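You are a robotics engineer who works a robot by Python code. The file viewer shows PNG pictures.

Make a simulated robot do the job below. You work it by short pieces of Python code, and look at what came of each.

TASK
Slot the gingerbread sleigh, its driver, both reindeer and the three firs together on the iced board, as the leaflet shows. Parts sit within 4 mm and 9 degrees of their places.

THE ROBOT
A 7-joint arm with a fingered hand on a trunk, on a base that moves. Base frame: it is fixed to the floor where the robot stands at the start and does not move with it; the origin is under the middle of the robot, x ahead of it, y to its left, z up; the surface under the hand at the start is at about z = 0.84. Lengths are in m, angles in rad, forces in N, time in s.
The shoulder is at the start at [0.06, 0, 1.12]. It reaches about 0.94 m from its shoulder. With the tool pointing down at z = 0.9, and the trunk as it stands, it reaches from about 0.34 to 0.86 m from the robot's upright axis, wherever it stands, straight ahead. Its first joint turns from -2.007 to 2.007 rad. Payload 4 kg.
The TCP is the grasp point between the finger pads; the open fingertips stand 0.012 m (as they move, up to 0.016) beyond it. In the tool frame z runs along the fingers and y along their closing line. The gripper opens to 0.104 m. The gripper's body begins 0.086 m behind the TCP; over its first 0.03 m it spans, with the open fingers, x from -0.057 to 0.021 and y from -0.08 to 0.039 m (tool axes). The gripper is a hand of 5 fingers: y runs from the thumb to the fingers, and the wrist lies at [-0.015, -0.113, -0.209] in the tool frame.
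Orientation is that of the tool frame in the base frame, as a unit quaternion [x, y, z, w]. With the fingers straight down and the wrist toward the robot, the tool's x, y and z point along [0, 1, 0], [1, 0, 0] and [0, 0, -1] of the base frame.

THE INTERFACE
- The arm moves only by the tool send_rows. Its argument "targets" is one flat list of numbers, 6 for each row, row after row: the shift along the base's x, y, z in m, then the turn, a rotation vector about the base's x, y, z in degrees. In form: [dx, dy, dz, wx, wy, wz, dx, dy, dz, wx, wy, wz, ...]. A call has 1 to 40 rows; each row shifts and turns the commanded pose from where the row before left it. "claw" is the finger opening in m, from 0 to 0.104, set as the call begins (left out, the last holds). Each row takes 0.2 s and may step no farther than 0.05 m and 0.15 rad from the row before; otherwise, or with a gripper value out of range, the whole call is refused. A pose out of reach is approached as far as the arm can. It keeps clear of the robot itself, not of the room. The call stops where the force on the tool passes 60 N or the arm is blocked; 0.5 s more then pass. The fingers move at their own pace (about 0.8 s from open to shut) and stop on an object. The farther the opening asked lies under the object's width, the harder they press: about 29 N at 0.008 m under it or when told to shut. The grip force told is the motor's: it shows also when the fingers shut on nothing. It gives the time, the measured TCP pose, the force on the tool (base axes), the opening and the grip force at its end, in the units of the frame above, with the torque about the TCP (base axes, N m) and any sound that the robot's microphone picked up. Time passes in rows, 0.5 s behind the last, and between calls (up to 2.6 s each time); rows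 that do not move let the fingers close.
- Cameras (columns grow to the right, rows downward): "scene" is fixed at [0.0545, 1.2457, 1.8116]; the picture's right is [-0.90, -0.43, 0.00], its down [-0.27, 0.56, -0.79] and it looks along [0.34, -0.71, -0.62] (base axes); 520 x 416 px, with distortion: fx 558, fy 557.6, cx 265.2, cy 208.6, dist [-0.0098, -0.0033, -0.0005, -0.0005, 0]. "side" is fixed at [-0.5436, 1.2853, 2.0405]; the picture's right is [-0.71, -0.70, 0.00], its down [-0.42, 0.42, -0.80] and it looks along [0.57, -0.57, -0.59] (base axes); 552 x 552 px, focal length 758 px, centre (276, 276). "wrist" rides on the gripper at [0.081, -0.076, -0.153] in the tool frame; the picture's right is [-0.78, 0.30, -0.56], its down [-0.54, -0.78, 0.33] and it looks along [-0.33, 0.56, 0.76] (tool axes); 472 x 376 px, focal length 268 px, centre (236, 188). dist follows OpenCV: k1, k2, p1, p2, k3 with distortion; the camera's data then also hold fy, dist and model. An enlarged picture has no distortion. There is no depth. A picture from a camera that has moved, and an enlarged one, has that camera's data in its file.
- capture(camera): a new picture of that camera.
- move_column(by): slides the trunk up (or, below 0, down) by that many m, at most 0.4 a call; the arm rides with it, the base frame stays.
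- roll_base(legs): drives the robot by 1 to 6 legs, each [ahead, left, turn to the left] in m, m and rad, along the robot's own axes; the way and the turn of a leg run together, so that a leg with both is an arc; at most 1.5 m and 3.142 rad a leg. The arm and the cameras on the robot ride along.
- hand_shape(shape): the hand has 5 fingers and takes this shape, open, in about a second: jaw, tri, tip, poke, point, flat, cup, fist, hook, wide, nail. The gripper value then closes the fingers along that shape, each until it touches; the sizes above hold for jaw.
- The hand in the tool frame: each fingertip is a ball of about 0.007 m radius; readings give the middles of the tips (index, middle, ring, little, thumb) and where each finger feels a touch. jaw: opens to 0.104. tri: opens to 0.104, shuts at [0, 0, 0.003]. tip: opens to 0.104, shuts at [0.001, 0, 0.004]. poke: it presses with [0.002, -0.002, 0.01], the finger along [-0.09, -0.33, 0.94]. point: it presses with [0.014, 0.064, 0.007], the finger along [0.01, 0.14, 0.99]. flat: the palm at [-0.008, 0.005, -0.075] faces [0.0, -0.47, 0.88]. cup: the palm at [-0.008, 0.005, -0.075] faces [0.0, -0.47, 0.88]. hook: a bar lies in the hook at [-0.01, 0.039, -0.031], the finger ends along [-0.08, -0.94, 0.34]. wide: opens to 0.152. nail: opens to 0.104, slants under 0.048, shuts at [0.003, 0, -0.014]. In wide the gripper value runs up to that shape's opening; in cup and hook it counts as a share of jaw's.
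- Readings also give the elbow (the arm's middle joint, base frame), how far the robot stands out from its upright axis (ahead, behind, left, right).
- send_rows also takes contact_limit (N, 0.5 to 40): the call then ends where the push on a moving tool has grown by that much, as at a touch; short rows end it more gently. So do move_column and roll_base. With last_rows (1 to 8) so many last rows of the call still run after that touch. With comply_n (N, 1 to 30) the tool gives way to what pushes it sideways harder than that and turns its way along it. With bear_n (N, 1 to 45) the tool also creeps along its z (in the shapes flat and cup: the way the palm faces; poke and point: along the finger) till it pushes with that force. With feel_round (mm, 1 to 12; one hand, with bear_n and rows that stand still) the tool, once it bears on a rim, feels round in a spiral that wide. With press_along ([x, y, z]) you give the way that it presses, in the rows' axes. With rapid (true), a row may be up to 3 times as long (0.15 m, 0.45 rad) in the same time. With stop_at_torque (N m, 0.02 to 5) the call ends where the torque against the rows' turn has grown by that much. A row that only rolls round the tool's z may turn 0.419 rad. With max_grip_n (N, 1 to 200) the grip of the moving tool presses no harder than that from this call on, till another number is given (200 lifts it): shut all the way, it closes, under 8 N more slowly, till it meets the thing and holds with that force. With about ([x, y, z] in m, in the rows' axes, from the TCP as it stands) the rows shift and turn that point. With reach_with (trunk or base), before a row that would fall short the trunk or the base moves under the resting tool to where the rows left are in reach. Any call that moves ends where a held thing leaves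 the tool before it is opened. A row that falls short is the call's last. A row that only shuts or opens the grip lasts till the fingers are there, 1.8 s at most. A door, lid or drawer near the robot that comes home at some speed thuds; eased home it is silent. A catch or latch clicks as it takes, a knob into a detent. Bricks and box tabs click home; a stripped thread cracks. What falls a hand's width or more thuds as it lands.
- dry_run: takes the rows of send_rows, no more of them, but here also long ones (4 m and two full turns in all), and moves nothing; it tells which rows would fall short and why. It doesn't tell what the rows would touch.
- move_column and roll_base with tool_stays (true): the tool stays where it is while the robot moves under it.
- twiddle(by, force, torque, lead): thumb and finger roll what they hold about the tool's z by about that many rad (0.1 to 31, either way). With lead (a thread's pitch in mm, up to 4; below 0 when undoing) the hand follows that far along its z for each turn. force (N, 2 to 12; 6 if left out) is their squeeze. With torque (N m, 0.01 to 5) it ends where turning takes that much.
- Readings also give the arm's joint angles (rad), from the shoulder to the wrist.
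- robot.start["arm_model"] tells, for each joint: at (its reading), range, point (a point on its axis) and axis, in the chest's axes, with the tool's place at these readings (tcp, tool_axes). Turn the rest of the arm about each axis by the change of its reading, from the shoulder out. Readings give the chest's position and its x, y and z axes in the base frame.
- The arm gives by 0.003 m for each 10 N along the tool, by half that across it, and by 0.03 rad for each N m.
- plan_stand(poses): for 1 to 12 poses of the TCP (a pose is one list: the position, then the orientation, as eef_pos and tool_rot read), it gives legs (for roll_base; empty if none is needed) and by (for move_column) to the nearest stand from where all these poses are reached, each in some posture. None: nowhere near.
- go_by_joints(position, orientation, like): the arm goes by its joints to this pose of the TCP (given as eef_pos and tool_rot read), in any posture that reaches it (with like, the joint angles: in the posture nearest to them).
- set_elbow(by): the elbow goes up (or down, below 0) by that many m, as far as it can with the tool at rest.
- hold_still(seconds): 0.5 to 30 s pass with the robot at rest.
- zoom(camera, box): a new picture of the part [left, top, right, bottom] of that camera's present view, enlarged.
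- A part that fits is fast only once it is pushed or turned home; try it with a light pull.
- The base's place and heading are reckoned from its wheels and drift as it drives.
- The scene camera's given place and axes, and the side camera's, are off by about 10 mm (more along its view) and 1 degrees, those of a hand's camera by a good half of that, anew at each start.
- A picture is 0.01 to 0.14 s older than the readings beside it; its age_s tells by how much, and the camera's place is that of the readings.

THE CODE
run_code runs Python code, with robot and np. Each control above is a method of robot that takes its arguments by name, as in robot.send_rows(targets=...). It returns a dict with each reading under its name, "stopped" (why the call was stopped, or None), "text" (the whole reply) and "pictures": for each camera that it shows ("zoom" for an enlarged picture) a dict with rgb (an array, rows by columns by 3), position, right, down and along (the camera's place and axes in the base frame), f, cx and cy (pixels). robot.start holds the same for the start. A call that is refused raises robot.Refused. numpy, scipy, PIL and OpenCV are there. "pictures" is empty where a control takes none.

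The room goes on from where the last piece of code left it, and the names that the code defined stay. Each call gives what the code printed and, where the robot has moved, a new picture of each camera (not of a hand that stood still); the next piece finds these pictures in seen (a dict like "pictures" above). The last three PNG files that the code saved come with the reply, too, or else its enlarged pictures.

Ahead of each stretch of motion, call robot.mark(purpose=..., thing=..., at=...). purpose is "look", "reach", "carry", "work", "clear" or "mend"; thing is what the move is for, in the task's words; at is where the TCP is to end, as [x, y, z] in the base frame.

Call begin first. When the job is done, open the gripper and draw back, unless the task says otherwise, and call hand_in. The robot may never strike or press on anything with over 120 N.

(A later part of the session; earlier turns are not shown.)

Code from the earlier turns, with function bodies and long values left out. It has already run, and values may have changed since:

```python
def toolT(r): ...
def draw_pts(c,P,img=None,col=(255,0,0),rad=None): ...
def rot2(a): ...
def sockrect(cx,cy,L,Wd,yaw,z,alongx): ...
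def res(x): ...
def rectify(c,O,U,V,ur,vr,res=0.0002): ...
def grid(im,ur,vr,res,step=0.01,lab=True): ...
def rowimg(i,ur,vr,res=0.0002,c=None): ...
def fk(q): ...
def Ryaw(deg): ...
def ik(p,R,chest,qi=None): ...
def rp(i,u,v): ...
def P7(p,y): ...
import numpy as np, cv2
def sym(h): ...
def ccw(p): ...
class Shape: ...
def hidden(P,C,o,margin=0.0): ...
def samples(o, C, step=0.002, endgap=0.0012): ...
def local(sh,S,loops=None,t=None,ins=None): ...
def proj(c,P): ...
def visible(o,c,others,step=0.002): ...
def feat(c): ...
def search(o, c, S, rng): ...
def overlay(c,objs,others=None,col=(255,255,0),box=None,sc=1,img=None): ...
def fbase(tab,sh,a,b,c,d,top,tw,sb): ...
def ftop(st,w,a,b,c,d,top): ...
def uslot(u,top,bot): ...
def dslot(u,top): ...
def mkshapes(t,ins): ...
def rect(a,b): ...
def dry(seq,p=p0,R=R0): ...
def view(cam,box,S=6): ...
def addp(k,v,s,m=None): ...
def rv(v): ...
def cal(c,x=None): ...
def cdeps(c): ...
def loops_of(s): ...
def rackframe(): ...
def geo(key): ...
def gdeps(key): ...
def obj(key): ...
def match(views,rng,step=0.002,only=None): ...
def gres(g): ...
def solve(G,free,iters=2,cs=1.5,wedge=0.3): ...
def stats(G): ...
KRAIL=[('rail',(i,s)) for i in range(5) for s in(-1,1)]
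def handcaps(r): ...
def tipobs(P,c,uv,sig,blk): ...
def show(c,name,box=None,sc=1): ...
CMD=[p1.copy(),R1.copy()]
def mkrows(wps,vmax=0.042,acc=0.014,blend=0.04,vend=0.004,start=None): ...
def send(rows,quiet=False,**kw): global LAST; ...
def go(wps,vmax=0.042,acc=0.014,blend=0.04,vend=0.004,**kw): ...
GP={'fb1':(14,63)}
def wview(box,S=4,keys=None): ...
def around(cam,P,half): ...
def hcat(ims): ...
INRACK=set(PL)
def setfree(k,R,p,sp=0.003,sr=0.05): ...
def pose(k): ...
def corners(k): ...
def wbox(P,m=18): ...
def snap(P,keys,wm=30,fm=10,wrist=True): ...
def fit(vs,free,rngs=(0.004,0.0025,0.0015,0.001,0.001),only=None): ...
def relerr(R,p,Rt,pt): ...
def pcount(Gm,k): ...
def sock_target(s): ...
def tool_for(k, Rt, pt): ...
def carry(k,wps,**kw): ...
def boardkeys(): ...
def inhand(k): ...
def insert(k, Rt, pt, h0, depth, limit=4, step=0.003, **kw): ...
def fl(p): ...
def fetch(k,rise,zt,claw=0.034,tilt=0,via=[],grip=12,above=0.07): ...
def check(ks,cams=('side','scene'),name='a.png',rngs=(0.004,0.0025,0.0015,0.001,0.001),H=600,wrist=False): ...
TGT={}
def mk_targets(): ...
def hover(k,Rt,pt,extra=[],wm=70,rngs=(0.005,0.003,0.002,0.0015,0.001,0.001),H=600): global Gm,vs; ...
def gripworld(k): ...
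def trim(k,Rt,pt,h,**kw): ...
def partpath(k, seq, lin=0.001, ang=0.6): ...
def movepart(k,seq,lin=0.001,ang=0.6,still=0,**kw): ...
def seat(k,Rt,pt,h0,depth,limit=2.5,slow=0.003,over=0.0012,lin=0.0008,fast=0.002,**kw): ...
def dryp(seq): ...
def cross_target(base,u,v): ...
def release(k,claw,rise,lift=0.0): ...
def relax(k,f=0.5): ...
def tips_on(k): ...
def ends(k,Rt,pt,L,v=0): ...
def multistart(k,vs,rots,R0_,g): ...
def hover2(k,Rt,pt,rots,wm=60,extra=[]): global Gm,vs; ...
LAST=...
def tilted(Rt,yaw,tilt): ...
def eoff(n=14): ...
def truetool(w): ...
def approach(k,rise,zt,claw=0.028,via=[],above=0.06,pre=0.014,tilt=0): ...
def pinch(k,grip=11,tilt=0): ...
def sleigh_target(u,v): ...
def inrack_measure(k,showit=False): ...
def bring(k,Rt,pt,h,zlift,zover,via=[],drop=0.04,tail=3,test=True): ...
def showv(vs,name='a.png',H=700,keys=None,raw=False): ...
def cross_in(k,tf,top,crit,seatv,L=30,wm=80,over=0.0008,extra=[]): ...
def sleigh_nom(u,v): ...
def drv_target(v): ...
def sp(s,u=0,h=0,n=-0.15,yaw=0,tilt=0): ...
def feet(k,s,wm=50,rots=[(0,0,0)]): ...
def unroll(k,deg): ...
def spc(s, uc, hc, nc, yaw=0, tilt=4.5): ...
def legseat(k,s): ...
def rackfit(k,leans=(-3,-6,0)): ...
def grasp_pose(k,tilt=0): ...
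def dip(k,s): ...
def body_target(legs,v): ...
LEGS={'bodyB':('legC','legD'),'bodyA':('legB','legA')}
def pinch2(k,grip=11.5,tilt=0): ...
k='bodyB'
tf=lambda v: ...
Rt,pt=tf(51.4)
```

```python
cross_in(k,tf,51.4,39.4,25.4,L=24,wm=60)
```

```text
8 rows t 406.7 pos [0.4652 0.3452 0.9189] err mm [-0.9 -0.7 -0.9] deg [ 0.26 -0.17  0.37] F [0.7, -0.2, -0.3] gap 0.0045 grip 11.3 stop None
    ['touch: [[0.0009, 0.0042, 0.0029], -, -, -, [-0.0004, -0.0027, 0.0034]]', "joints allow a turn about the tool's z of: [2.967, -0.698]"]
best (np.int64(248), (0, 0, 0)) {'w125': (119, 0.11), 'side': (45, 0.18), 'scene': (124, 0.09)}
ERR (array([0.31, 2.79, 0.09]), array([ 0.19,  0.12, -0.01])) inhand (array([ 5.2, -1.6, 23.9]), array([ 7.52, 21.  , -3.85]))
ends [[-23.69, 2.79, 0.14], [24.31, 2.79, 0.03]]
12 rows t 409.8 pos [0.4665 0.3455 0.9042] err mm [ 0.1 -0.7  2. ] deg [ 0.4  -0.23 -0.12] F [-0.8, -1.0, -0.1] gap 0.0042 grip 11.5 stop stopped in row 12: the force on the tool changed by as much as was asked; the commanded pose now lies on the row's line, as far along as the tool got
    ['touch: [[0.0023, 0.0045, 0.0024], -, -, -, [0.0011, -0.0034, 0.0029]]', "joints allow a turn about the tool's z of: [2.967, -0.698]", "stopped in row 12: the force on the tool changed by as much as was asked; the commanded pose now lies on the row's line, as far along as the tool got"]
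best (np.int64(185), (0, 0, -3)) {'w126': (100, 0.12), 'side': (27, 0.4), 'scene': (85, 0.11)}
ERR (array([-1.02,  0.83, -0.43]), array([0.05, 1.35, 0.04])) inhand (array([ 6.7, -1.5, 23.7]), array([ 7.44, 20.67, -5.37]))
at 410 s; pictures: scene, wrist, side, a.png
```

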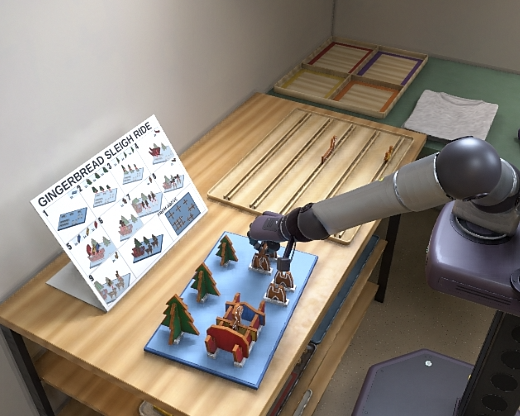

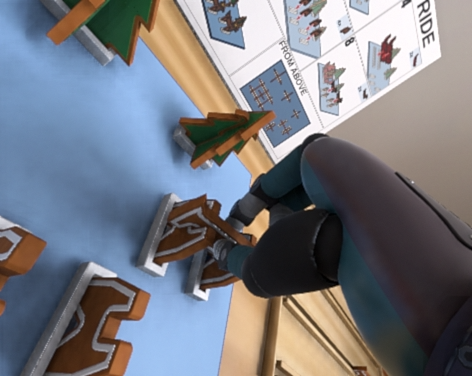

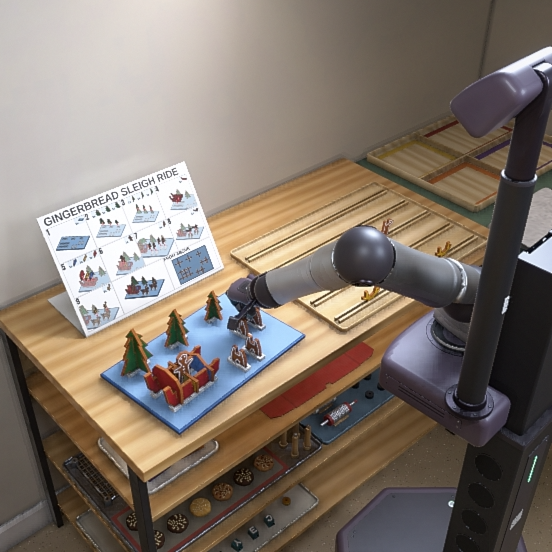

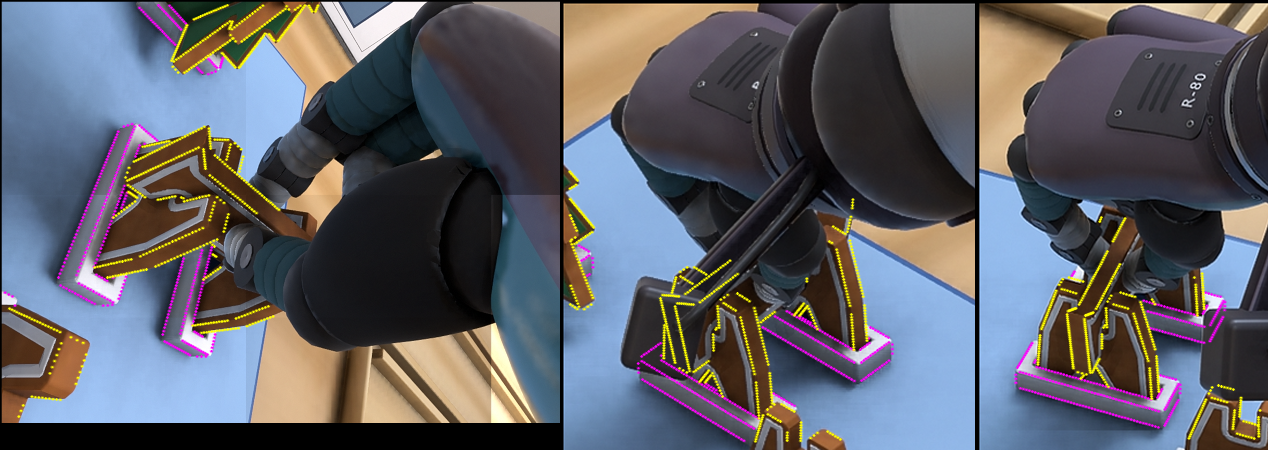

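```python
release('bodyB',0.022,0.06)
approach('bodyA',0.055,0.985,claw=0.026,tilt=20,above=0.07)
check(['legC','legD','bodyB'])
```

```text
1 rows t 411.3 pos [0.4665 0.3455 0.904 ] err mm [ 0.   0.  -0.2] deg [-0.09 -0.05  0.17] F [0.1, 0.1, 0.1] gap 0.0226 grip 0.1 stop None
    ['mean force: [0.06, -0.13, 0.44]', "joints allow a turn about the tool's z of: [2.967, -0.698]"]
20 rows t 416.7 pos [ 0.4892 -0.1773  0.8836] err mm [ 0.  -0.5 -0.2] deg [-0.31  0.16  0.24] F [0.4, -0.2, 0.7] gap 0.0262 grip 0.1 stop None
    ["joints allow a turn about the tool's z of: [3.665, -5.585]"]
legC {'side': (103, 0.14), 'scene': (110, 0.17)} (array([-1.03, -1.21, -0.81]), array([ 1.42, -0.62, -1.55]))
legD {'side': (93, 0.12), 'scene': (107, 0.12)} (array([ 0.27, -0.32, -0.8 ]), array([ 0.21,  0.73, -0.04]))
bodyB {'side': (257, 0.11), 'scene': (136, 0.08)} (array([-0.53,  0.51, -0.44]), array([ 0.37,  1.21, -0.17]))
at 417 s; pictures: scene, wrist, side, a.png
```

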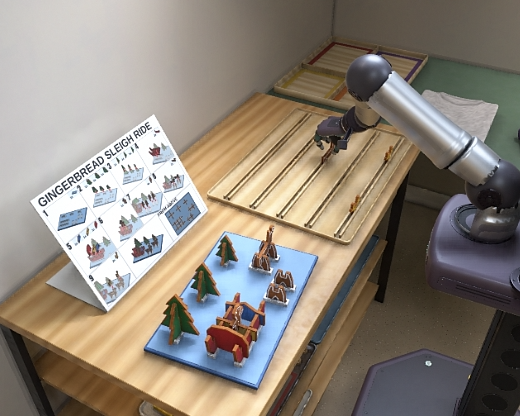

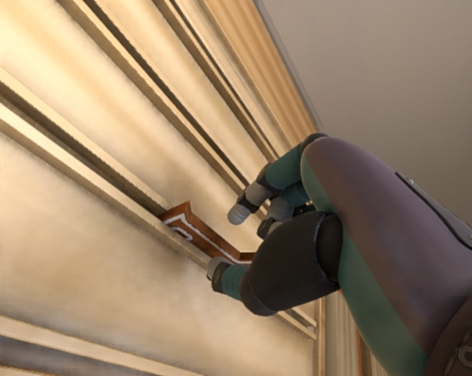

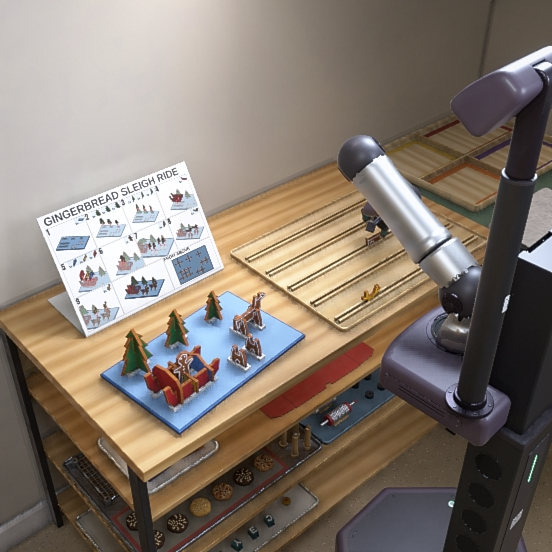

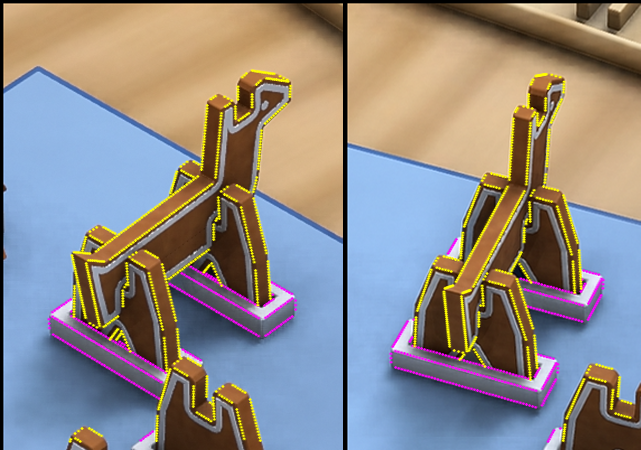

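```python
k='bodyA'
pinch2(k,11.5,20)
rackfit(k);tips_on(k)
e,a=relerr(*pose(k),obj(('rack',k))['R'],obj(('rack',k))['p'])
assert abs(a[2])<3 and abs(a[1])<3 and LAST['grip_force']>9 and '-, -, -' in LAST['text']
relax(k,0.6)
tf=lambda v:body_target(LEGS['bodyA'],v)
TGT[k]=tf(26.0)
Rt,pt=tf(51.4)
tp,tR=tool_for(k,Rt,pt)
bring(k,Rt,pt,0.003,0.08,0.035,drop=0.02,via=[(np.array([0.402,0.2,0.968]),tR,0.15)])
hover2(k,Rt,pt,[(0,0,0),(0,4,0),(0,-4,0),(0,0,-3)],wm=60);ends(k,Rt,pt,24)
```

```text
to go [  0.1  -0.3 -12.5] by reading [ -0.    0.5 -14. ] {'w127': (265, 0.09)}
4 rows t 418.0 pos [ 0.49   -0.1777  0.8689] err mm [ 0.7 -0.6 -2.4] deg [-0.31  0.16  0.24] F [-0.2, 0.4, 0.4] gap 0.0262 grip 0.0 stop None
    ["joints allow a turn about the tool's z of: [3.665, -5.585]"]
1 rows t 419.8 pos [ 0.49   -0.1767  0.871 ] err mm [ 0.7  0.4 -0.3] deg [-0.31  0.16  0.24] F [-0.5, -0.3, 0.2] gap 0.0027 grip 11.6 stop None
    ['mean force: [0.06, 0.02, 0.14]', 'touch: [[0.0004, 0.0028, 0.0034], -, -, -, [-0.0005, -0.0042, 0.0034]]', "joints allow a turn about the tool's z of: [3.665, -5.585]"]
264 0 {'w128': (93, 0.13), 'side': (93, 0.13), 'scene': (96, 0.07)} (array([-0.89,  0.34,  0.33]), array([-0.15, -0.09, -0.51])) (array([ 6.7, -2.6, 26. ]), array([ 5.85, 20.48, -3.29]))
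tips in part frame [[-2.9 23.3 -8. ]
 [-2.3 23.9  9.6]] [0.0013, 0.0072, 0.0038] [-0.0006, -0.0102, 0.0019] ['touch: [[0.0004, 0.0028, 0.0034], -, -, -, [-0.0005, -0.0042, 0.0034]]']
touch [[-2.3 23.6 -3.5]
 [-1.7 23.1  3.5]]
23 rows t 425.3 pos [0.3943 0.422  0.9343] err mm [ 0.6  0.2 -0.9] deg [0.05 0.14 0.13] F [0.6, 0.4, 0.2] gap 0.0009 grip 11.1 stop None
    ['touch: [[0.003, 0.0022, 0.0045], -, -, -, [0.002, -0.0038, 0.0034]]', "joints allow a turn about the tool's z of: [2.793, -4.189]"]
best (np.int64(240), (0, 0, 0)) {'w129': (123, 0.09), 'side': (92, 0.2), 'scene': (63, 0.1)}
ERR (array([-3.28,  3.99, -0.38]), array([-0.55,  3.76, -1.87])) inhand (array([ 9. , -2.5, 24.6]), array([ 5.7 , 22.53, -7.06]))
ends [[-27.21, 4.78, 1.19], [20.66, 3.2, -1.95]]
at 425 s; pictures: scene, wrist, side, b.png, a.png
```

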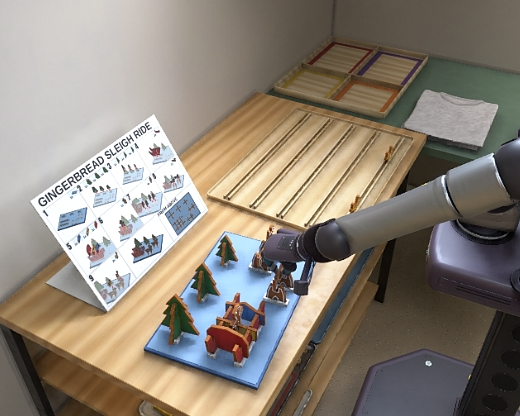

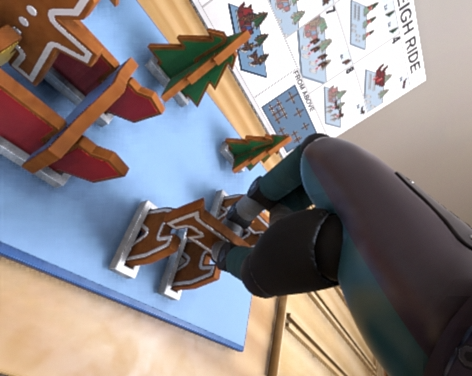

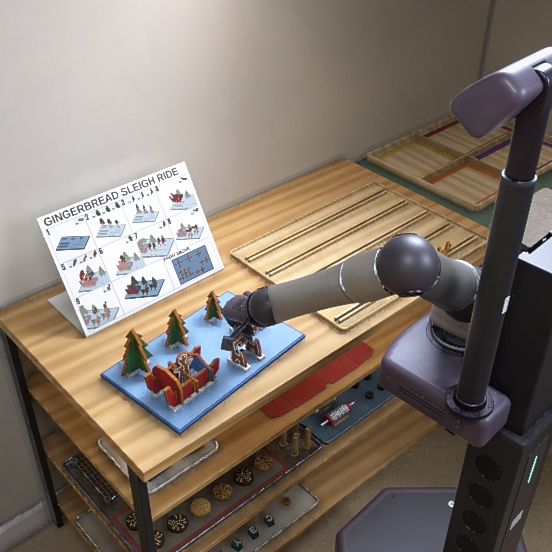

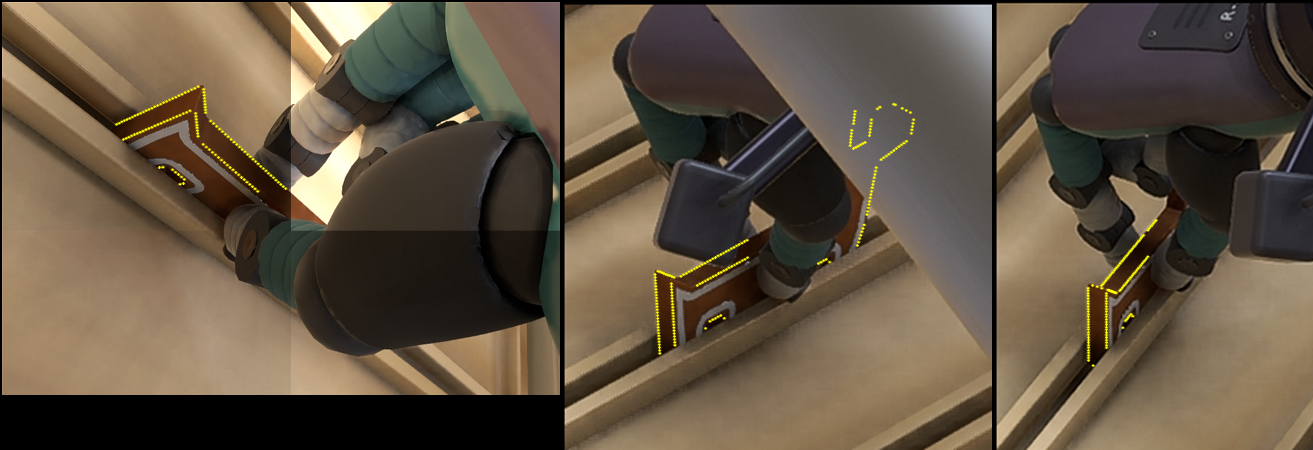

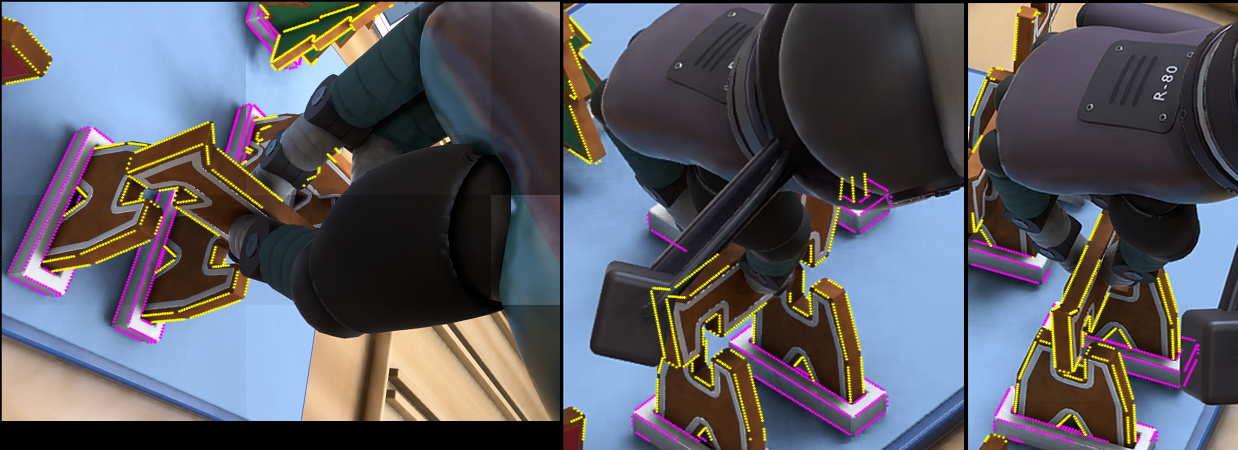

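```python
r=movepart(k,[(tilted(Rt,0.5,0),pt+[0,0,0.002],0.001)],ang=1.2,still=1,contact_limit=2.5)
hover2(k,Rt,pt,[(0,0,0),(0,3,0),(0,-3,0)],wm=60);ends(k,Rt,pt,24)
e,a=relerr(*pose(k),Rt,pt)
if np.abs(e[[0,2]]).max()<1.6 and np.abs(a).max()<2.2 and not r['stopped']: cross_in(k,tf,51.4-1.0,39.4,26.0,L=24,wm=60)
```

```text
5 rows t 426.6 pos [0.3946 0.4198 0.932 ] err mm [ 1.4  0.4 -1.2] deg [0.09 0.02 0.05] F [0.6, 0.2, -0.3] gap 0.0011 grip 11.6 stop None
    ['touch: [[0.003, 0.0032, 0.0037], -, -, -, [0.0035, -0.0039, 0.0028]]', "joints allow a turn about the tool's z of: [2.618, -4.189]"]
best (np.int64(248), (0, 0, 0)) {'w130': (120, 0.11), 'side': (107, 0.21), 'scene': (56, 0.08)}
ERR (array([-0.13,  1.58, -0.95]), array([ 0.85, -0.91, -0.18])) inhand (array([ 9.4, -1.7, 25. ]), array([ 5.14, 22.68, -5.5 ]))
ends [[-24.13, 1.66, -1.33], [23.86, 1.5, -0.57]]
7 rows t 428.2 pos [0.3914 0.4181 0.9215] err mm [-1.3 -1.1 -0.6] deg [-0.39  0.06  0.19] F [0.0, 1.5, 0.0] gap 0.0011 grip 11.1 stop None
    ['touch: [[0.0029, 0.0031, 0.0037], -, -, -, [0.0035, -0.0043, 0.0027]]', "joints allow a turn about the tool's z of: [2.618, -4.189]"]
best (np.int64(231), (0, 0, 0)) {'w131': (124, 0.1), 'side': (95, 0.22), 'scene': (57, 0.09)}
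ERR (array([0.32, 3.76, 0.87]), array([-0.11,  0.15,  0.16])) inhand (array([ 8.5, -2.4, 23.9]), array([ 5.22, 22.53, -5.67]))
ends [[-23.68, 3.7, 0.93], [24.32, 3.83, 0.8]]
14 rows t 430.1 pos [0.394  0.4189 0.9207] err mm [ 0.5 -0.6 16.5] deg [-0.55  0.17  0.37] F [-0.6, -0.4, 0.4] gap 0.0027 grip 11.2 stop stopped in row 7: the force on the tool changed by as much as was asked; the commanded pose now lies on the row's line, as far along as the tool got
    ['touch: [[0.004, 0.0029, 0.0036], -, -, -, [0.0023, -0.0038, 0.0029]]', "joints allow a turn about the tool's z of: [2.618, -4.189]", "stopped in row 7: the force on the tool changed by as much as was asked; the commanded pose now lies on the row's line, as far along as the tool got"]
best (np.int64(266), (0, 0, -3)) {'w132': (122, 0.11), 'side': (81, 0.27), 'scene': (117, 0.1)}
ERR (array([-0.6 , 14.3 , -0.71]), array([ 1.15, -8.44,  0.52])) inhand (array([10.4, -2.3, 24.7]), array([ 5.65, 22.14,  3.28]))
at 430 s; pictures: scene, wrist, side, a.png
```

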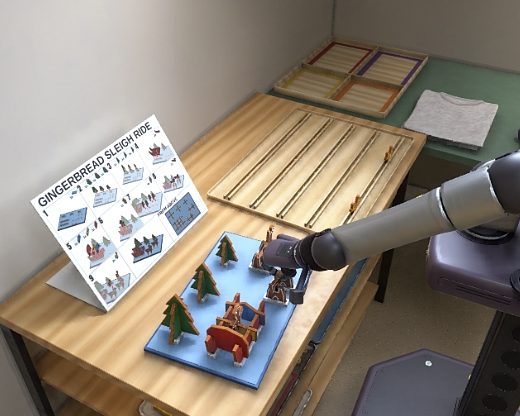

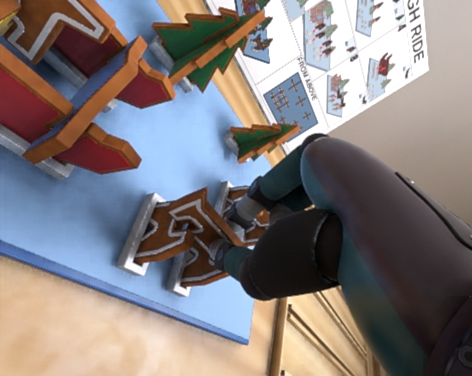

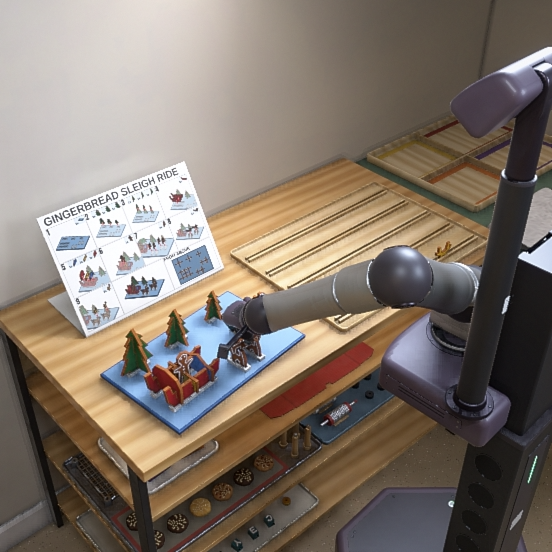

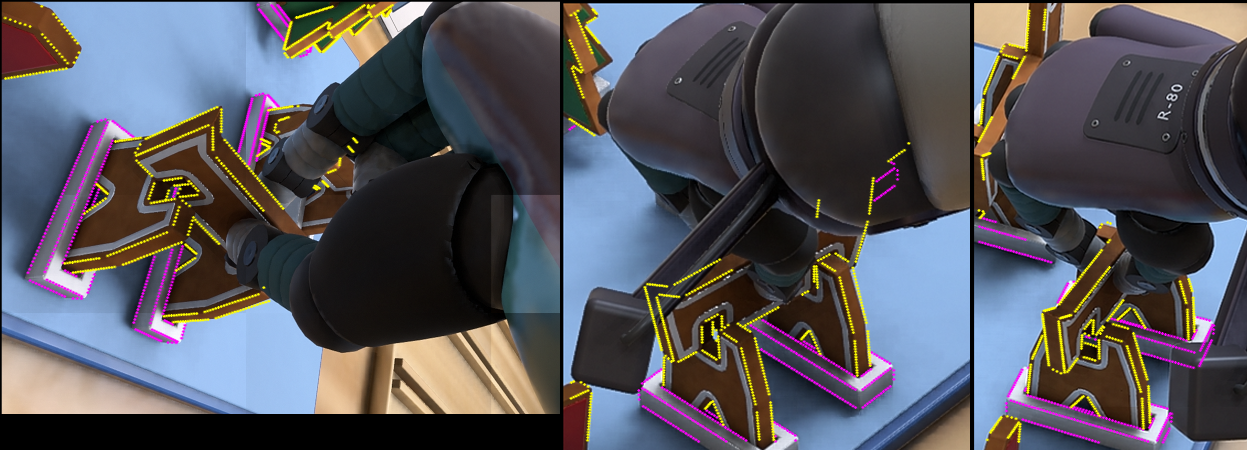

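```python
Rc_,pc_=tf(40.3)
robot.mark(purpose='mend',thing='reindeer body',at=fl(CMD[0]-[0,0,0.014]))
R,p=pose(k)
r=movepart(k,[(R,p+[0,0,0.001],0.001),(tilted(Rc_,-2.5,0),pc_+[0,0,0.0012],0.001)],ang=1.6,still=2)
hover(k,Rc_,pc_,extra=['legB','legA'],wm=60);ends(k,Rc_,pc_,24,11.5)
```

```text
7 rows t 431.7 pos [0.3931 0.4184 0.922 ] err mm [-0.7  0.3  0.1] deg [ 0.2  -0.   -0.21] F [0.5, -1.1, -1.0] gap 0.0027 grip 11.5 stop None
    ['mean force: [0.36, 0.09, -0.03]', 'touch: [[0.0042, 0.0023, 0.0042], -, -, -, [0.003, -0.0048, 0.0035]]', "joints allow a turn about the tool's z of: [2.793, -4.189]"]
bodyA {'w133': (120, 0.1), 'side': (38, 0.15), 'scene': (115, 0.1)} ERR (array([-0.83,  1.17,  0.45]), array([-0.44, -1.75, -0.81])) sd [0.12 0.14 0.19 0.19 0.2  0.14] view [ 0.9  0.2 -1.2  0.2  1.2 -2.6] inhand (array([11.2, -2.7, 24.4]), array([ 5.94, 22.99,  2.49]))
    legB {'w133': (99, 0.12), 'side': (98, 0.2), 'scene': (117, 0.26)} (array([0.36, 0.07, 0.22]), array([-0.46, -1.07,  0.6 ]))
    legA {'w133': (69, 0.12), 'side': (91, 0.1), 'scene': (48, 0.13)} (array([-0.42,  0.35, -0.84]), array([-0.96,  1.4 ,  0.13]))
ends [[-24.65, 13.0, -0.36], [23.32, 12.33, 1.1]]
at 432 s; pictures: scene, wrist, side, a.png
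```

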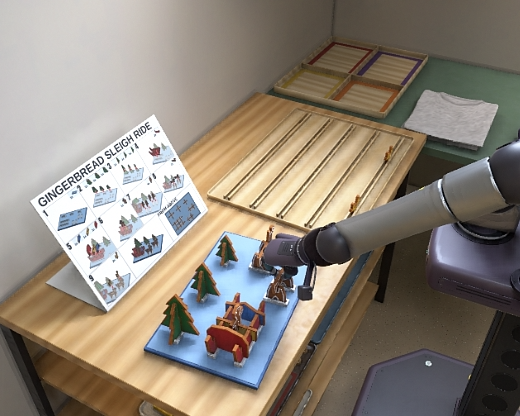

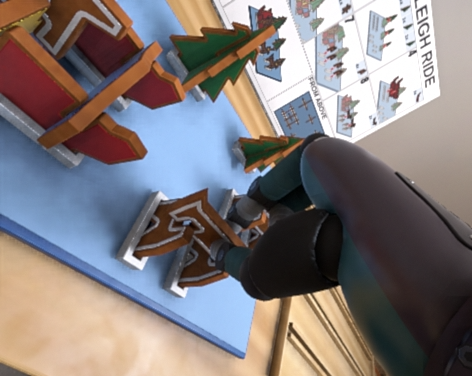

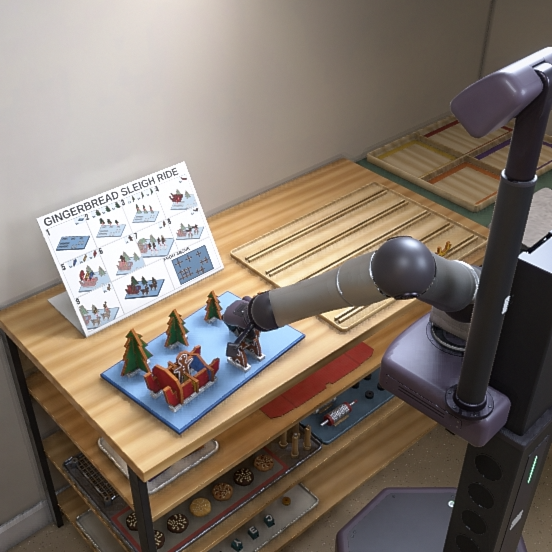

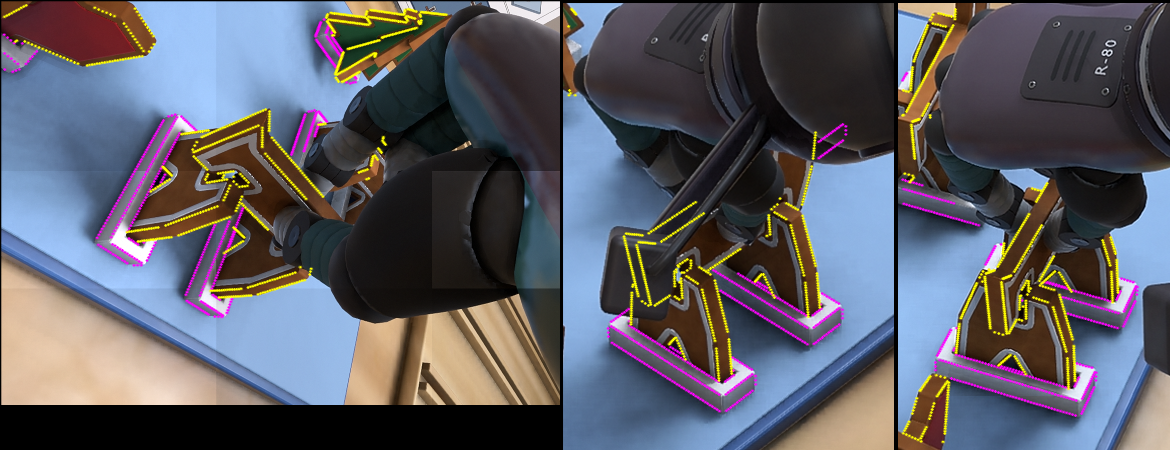

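```python
Rs_,ps_=TGT[k];Ry=tilted(Rs_,-0.7,0);sh_=-Rs_[:,0]*0.0002
robot.mark(purpose='carry',thing='reindeer body',at=fl(CMD[0]-[0,0,0.015]))
r=movepart(k,[(Ry,pc_+sh_-[0,0,0.0003],0.0009),(Ry,pc_+sh_-[0,0,0.005],0.0013),(Ry,ps_+sh_+[0,0,0.002],0.003),(Ry,ps_+sh_-[0,0,0.0005],0.0013)],ang=1.0,contact_limit=2.5)
hover2(k,*TGT[k],[(0,0,0),(0,0,3),(0,3,0),(0,-3,0)],wm=60)
```

```text
11 rows t 434.4 pos [0.3936 0.4184 0.9036] err mm [-0.6  0.6 -2.3] deg [ 0.14  0.12 -0.38] F [0.4, -0.3, 1.1] gap 0.0027 grip 11.4 stop None
    ['touch: [[0.0041, 0.0027, 0.0044], -, -, -, [0.0032, -0.0044, 0.0023]]', "joints allow a turn about the tool's z of: [2.793, -4.189]"]
best (np.int64(157), (0, -3, 0)) {'w134': (102, 0.1), 'side': (24, 0.24), 'scene': (63, 0.1)}
ERR (array([ 0.28,  0.07, -0.52]), array([ 0.28, -0.31,  0.13])) inhand (array([10.5, -2.2, 24.1]), array([ 5.58, 22.87,  2.15]))
at 434 s; pictures: scene, wrist, side, a.png
```

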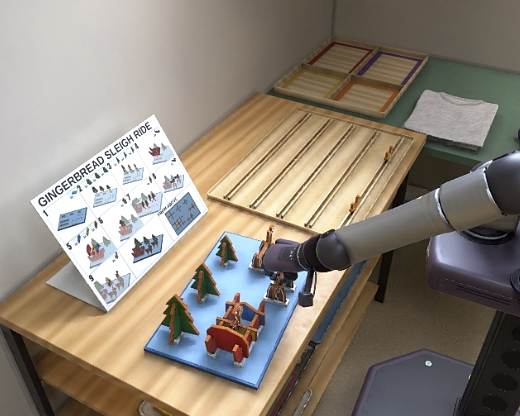

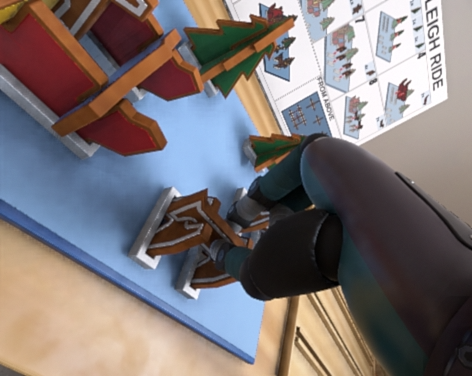

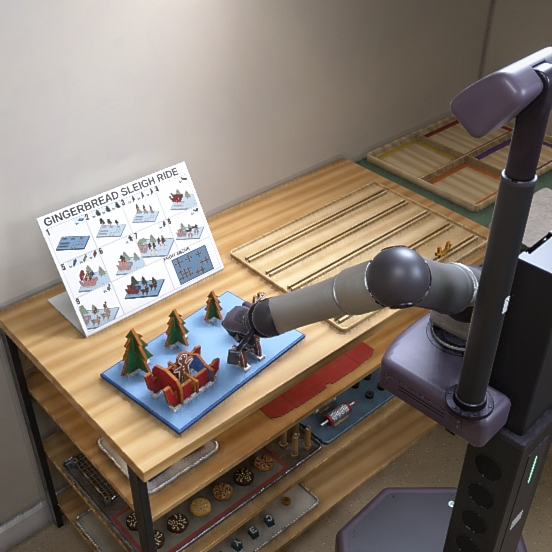

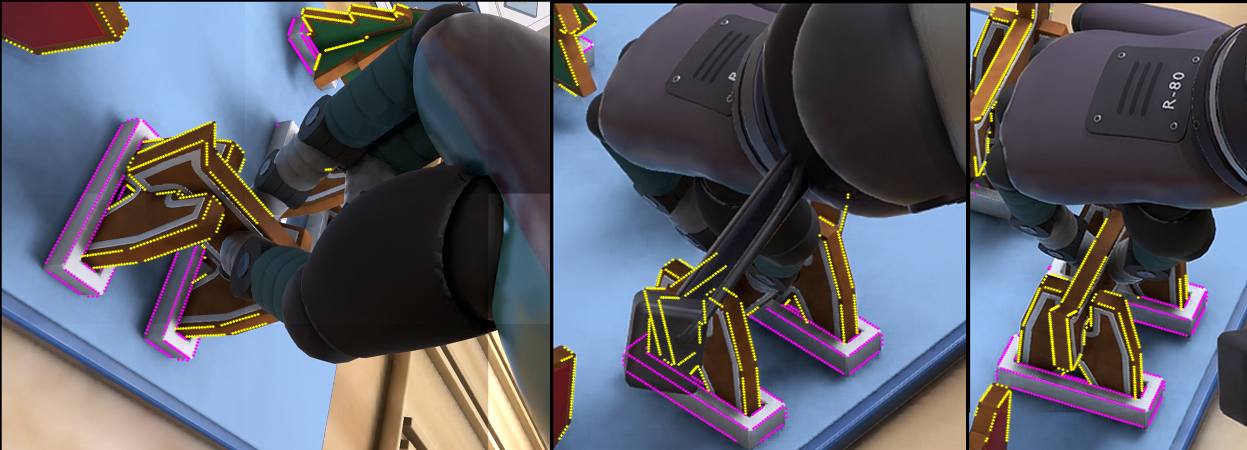

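```python
HEAD={'antA':'bodyA','antB':'bodyB'}
for j in HEAD: GP[j]=(16.5,25.8)
R_,p_=cross_target('bodyA',36.2,39.9);print(R_,p_)
gp,gR=grasp_pose('antA');o=obj(('rack','antA'));D=R_@o['R'].T
t=dryp([(CMD[0]+[0,0,0.07],CMD[1]),(gp+[0,0,0.08],gR),(gp,gR),(gp+[0,0,0.1],gR),(p_+D@(gp-o['p'])+[0,0,0.06],D@gR),(p_+D@(gp-o['p']),D@gR)]);print(t)
assert t.startswith('every') and R_[0,0]>0.9
release('bodyA',0.022,0.06)
approach('antA',0.055,0.985,claw=0.026)
check(['legB','legA','bodyA'])
```

```text
[[ 0.9993  0.      0.0385]
 [ 0.0385  0.     -0.9993]
 [ 0.      1.      0.    ]] [0.3956 0.3819 0.9195]
every row is in reach
fingertips at the last pose, as now bent (base frame): [[0.409, 0.389, 0.944], [0.421, 0.375, 1.006], [0.438, 0.371, 1.012], [0.45, 0.368, 1.018], [0.41, 0.373, 0.945]]
1 rows t 435.8 pos [0.3942 0.418  0.9044] err mm [ 0.   0.2 -1.5] deg [ 0.14  0.12 -0.38] F [0.0, 0.1, -0.8] gap 0.0217 grip 0.1 stop None
    ['mean force: [0.1, -0.09, 0.53]', "joints allow a turn about the tool's z of: [2.793, -4.189]"]
17 rows t 439.9 pos [0.3314 0.0261 0.8879] err mm [-0.7  0.1 -1.2] deg [ 0.33  0.11 -0.01] F [-0.2, 0.7, -0.9] gap 0.0254 grip 0.0 stop None
    ["joints allow a turn about the tool's z of: [4.363, -5.585]"]
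legB {'side': (106, 0.17), 'scene': (115, 0.24)} (array([-0.2 , -0.23, -0.22]), array([ 0.34, -0.25, -0.34]))
legA {'side': (93, 0.11), 'scene': (111, 0.16)} (array([-0.6 , -0.46, -0.3 ]), array([ 0.46,  0.7 , -0.4 ]))
bodyA {'side': (258, 0.14), 'scene': (115, 0.1)} (array([ 0.47,  0.01, -0.24]), array([ 0.33, -0.68, -0.07]))
at 440 s; pictures: scene, wrist, side, a.png
```

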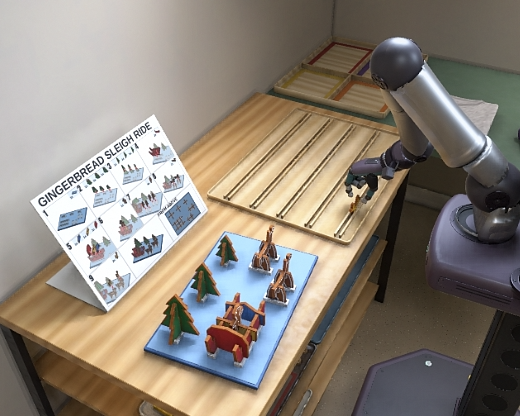

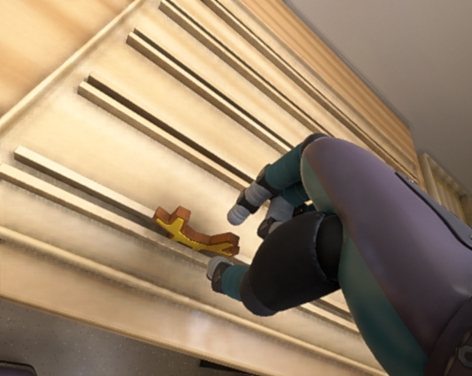

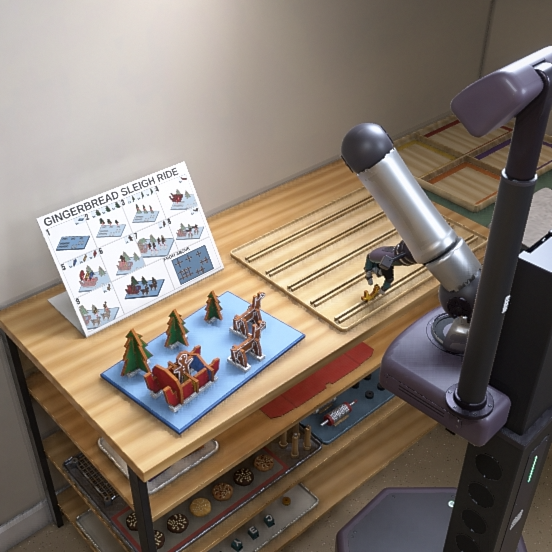

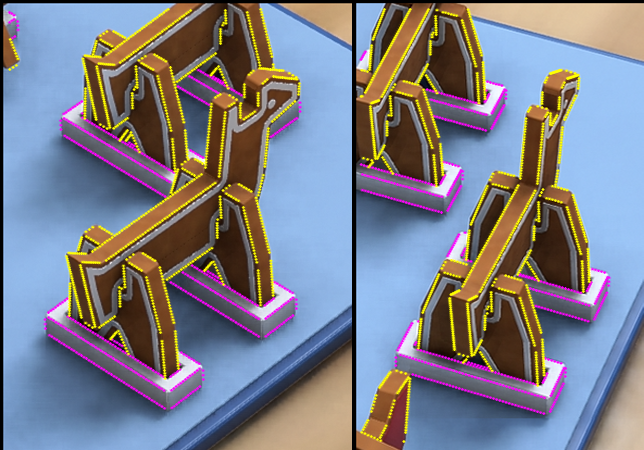

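```python
k='antA'
pinch2(k,11.5,0)
rackfit(k);tips_on(k)
```

```text
to go [  0.7   0.9 -13.6] by reading [  0.2   0.3 -14.1] {'w135': (282, 0.1)}
4 rows t 441.4 pos [0.3325 0.0266 0.8742] err mm [-0.3 -0.3 -1.3] deg [ 0.42  0.19 -0.01] F [-0.2, -1.0, -0.3] gap 0.0254 grip 0.0 stop None
    ["joints allow a turn about the tool's z of: [4.363, -5.585]"]
1 rows t 443.2 pos [0.3325 0.0265 0.8742] err mm [-0.3 -0.4 -1.3] deg [ 0.42  0.19 -0.01] F [0.3, 0.0, 0.3] gap 0.0031 grip 12.1 stop None
    ['mean force: [-0.09, -0.27, 0.07]', 'touch: [[0.0019, 0.0012, 0.0045], -, -, -, [0.0011, -0.006, 0.0026]]', "joints allow a turn about the tool's z of: [4.363, -5.585]"]
436 0 {'w136': (171, 0.08), 'side': (185, 0.17), 'scene': (134, 0.15)} (array([-0.18,  0.3 ,  0.49]), array([0.28, 1.25, 0.97])) (array([16.9, -5. , 30.9]), array([ 4.81, -0.91, -5.62]))
tips in part frame [[16.5 26.3 -6.5]
 [16.3 26.2 10.9]] [0.002, 0.0056, 0.0037] [0.0005, -0.0117, 0.0024] ['touch: [[0.0019, 0.0012, 0.0045], -, -, -, [0.0011, -0.006, 0.0026]]']
touch [[16.2 25.2 -2.2]
 [16.3 26.5  5.2]]
at 443 s; pictures: scene, wrist, side, b.png
```

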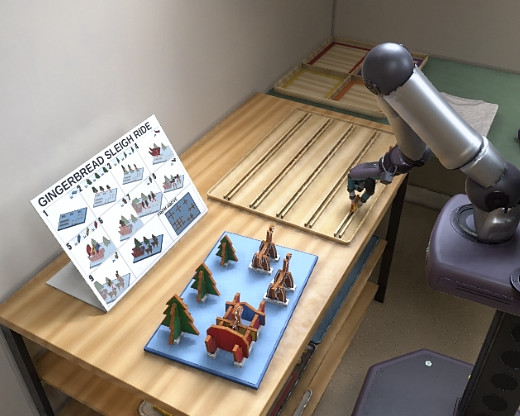

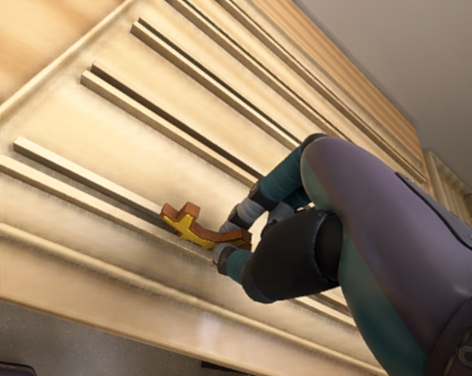

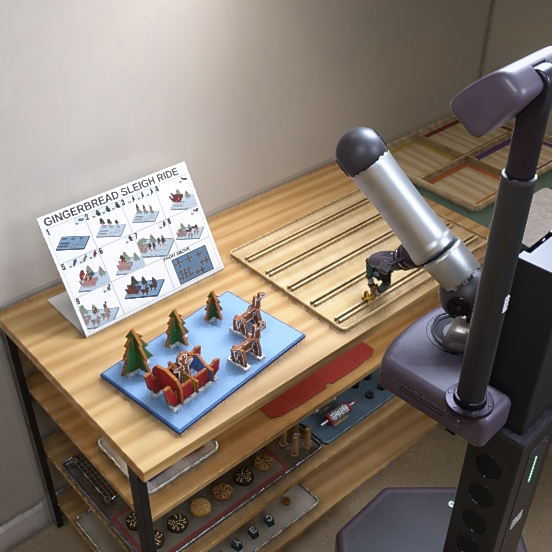

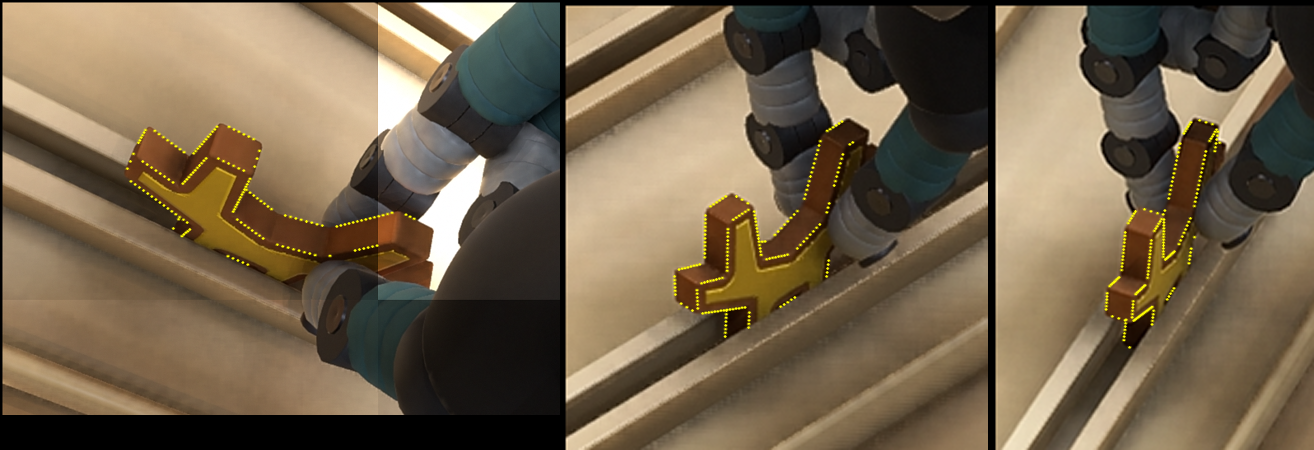

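```python
relax(k,0.5)
tf=lambda v:cross_target(HEAD[k],36.2,v)
TGT[k]=tf(39.9)
Rt,pt=tf(59.3)
bring(k,Rt,pt,0.004,0.10,0.03,drop=0.018)
hover2(k,Rt,pt,[(0,0,0),(0,5,0),(0,-5,0),(0,0,3)],wm=70);ends(k,Rt,pt,12)
```

```text
22 rows t 448.3 pos [0.414  0.3825 0.9719] err mm [ 0.6  0.  -1.6] deg [-0.28  0.37 -0.05] F [-0.4, -0.5, 0.0] gap 0.0033 grip 11.4 stop None
    ['touch: [[0.0041, 0.001, 0.004], -, -, -, [0.0019, -0.0054, 0.003]]', "joints allow a turn about the tool's z of: [1.222, -4.887]"]
best (np.int64(472), (0, 0, 0)) {'w137': (192, 0.12), 'side': (209, 0.18), 'scene': (210, 0.22)}
ERR (array([-0.44,  4.23,  2.71]), array([-0.56,  2.02, -0.52])) inhand (array([17.9, -7.2, 30.4]), array([ 5.49, -0.36, -6.97]))
ends [[-12.43, 4.34, 3.13], [11.55, 4.12, 2.28]]
at 448 s; pictures: scene, wrist, side, a.png
```

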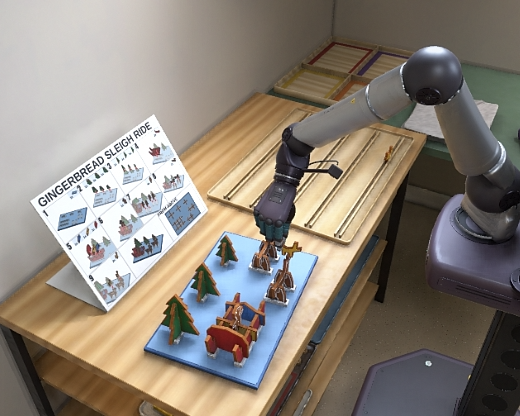

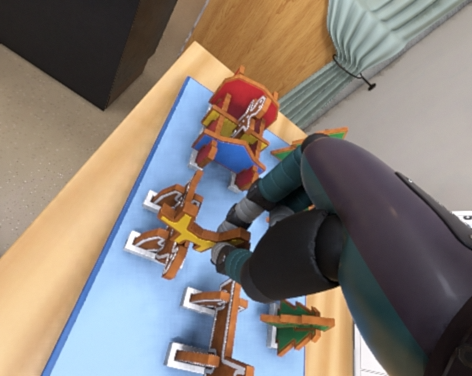

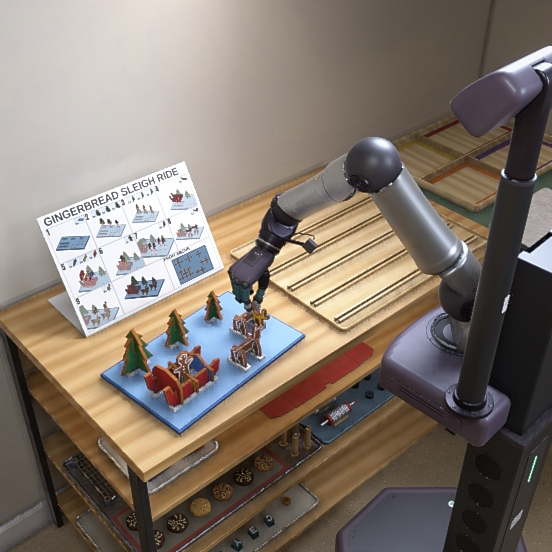

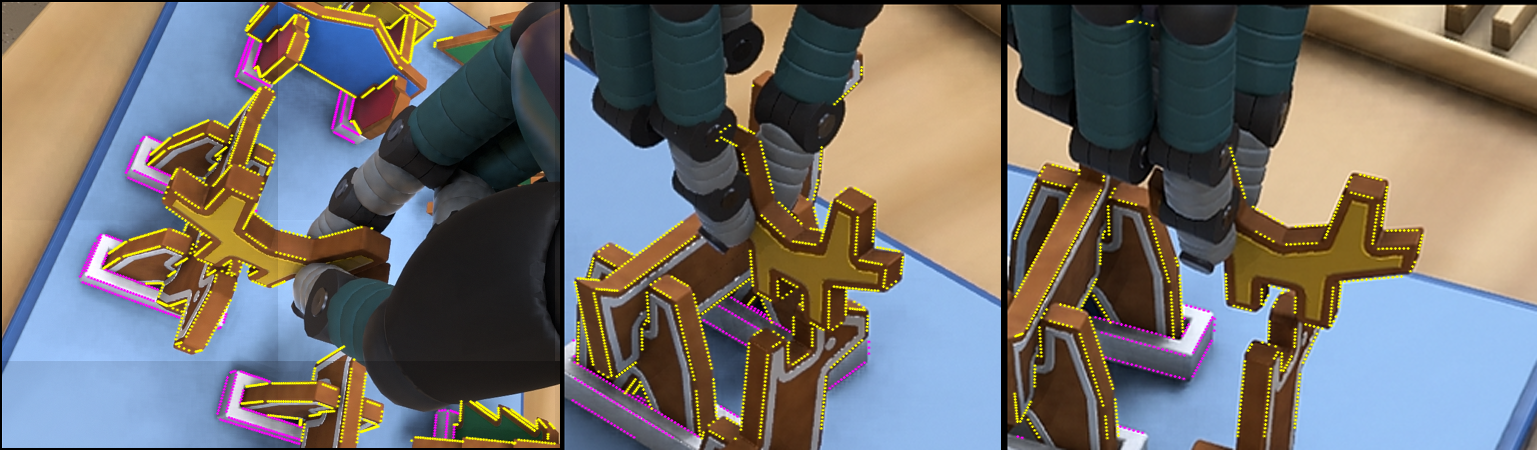

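```python
def cross_in2(k,tf,top,crit,seatv,L=12,wm=70,over=0.0008,gap=0.0017):
    Rt,pt=tf(top);Rc_,pc_=tf(crit);Rs_,ps_=tf(seatv)
    r=movepart(k,[(Rt,pt+[0,0,0.002],0.0011),(Rc_,pc_+[0,0,gap],0.002)],ang=1.2,still=1,contact_limit=2.0)
    hover2(k,Rc_,pc_,[(0,0,0),(0,3,0),(0,-3,0)],wm=wm);ends(k,Rc_,pc_,L)
    e,a=relerr(*pose(k),Rc_,pc_)
    if r['stopped'] or np.abs(e[[0,2]]).max()>1.3 or np.abs(a[[0,2]]).max()>2 or abs(a[1])>3.5 or abs(e[1]-gap*1000)>1.5: print('PAUSED');return
    movepart(k,[(Rc_,pc_+[0,0,0.0008],0.0007),(Rc_,pc_-[0,0,0.003],0.0012),(Rs_,ps_+[0,0,0.002],0.002),(Rs_,ps_-[0,0,over],0.001)],ang=1.2,contact_limit=2.0)
    hover2(k,*TGT[k],[(0,0,0),(0,0,3),(0,0,-3),(0,4,0),(0,-4,0)],wm=wm)
cross_in2(k,tf,59.3,50.0,39.9,over=0.0005)
```

```text
10 rows t 450.5 pos [0.4131 0.3838 0.9599] err mm [-0.5 -0.4 -2. ] deg [-0.19  0.48 -0.11] F [1.0, 0.2, 1.3] gap 0.0036 grip 11.4 stop None
    ['touch: [[0.003, 0.0008, 0.0031], -, -, -, [0.0034, -0.0062, 0.003]]', "joints allow a turn about the tool's z of: [1.222, -4.887]"]
best (np.int64(124), (0, -3, 0)) {'w138': (60, 0.46), 'side': (81, 0.49), 'scene': (101, 0.32)}
ERR (array([ 1.96, -2.13, -0.37]), array([ 3.73, -9.43, -1.86])) inhand (array([16. , -7. , 34.3]), array([1.83, 1.26, 2.53]))
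ends [[-9.87, -1.68, -2.32], [13.79, -2.58, 1.59]]
PAUSED
at 451 s; pictures: scene, wrist, side, a.png
```

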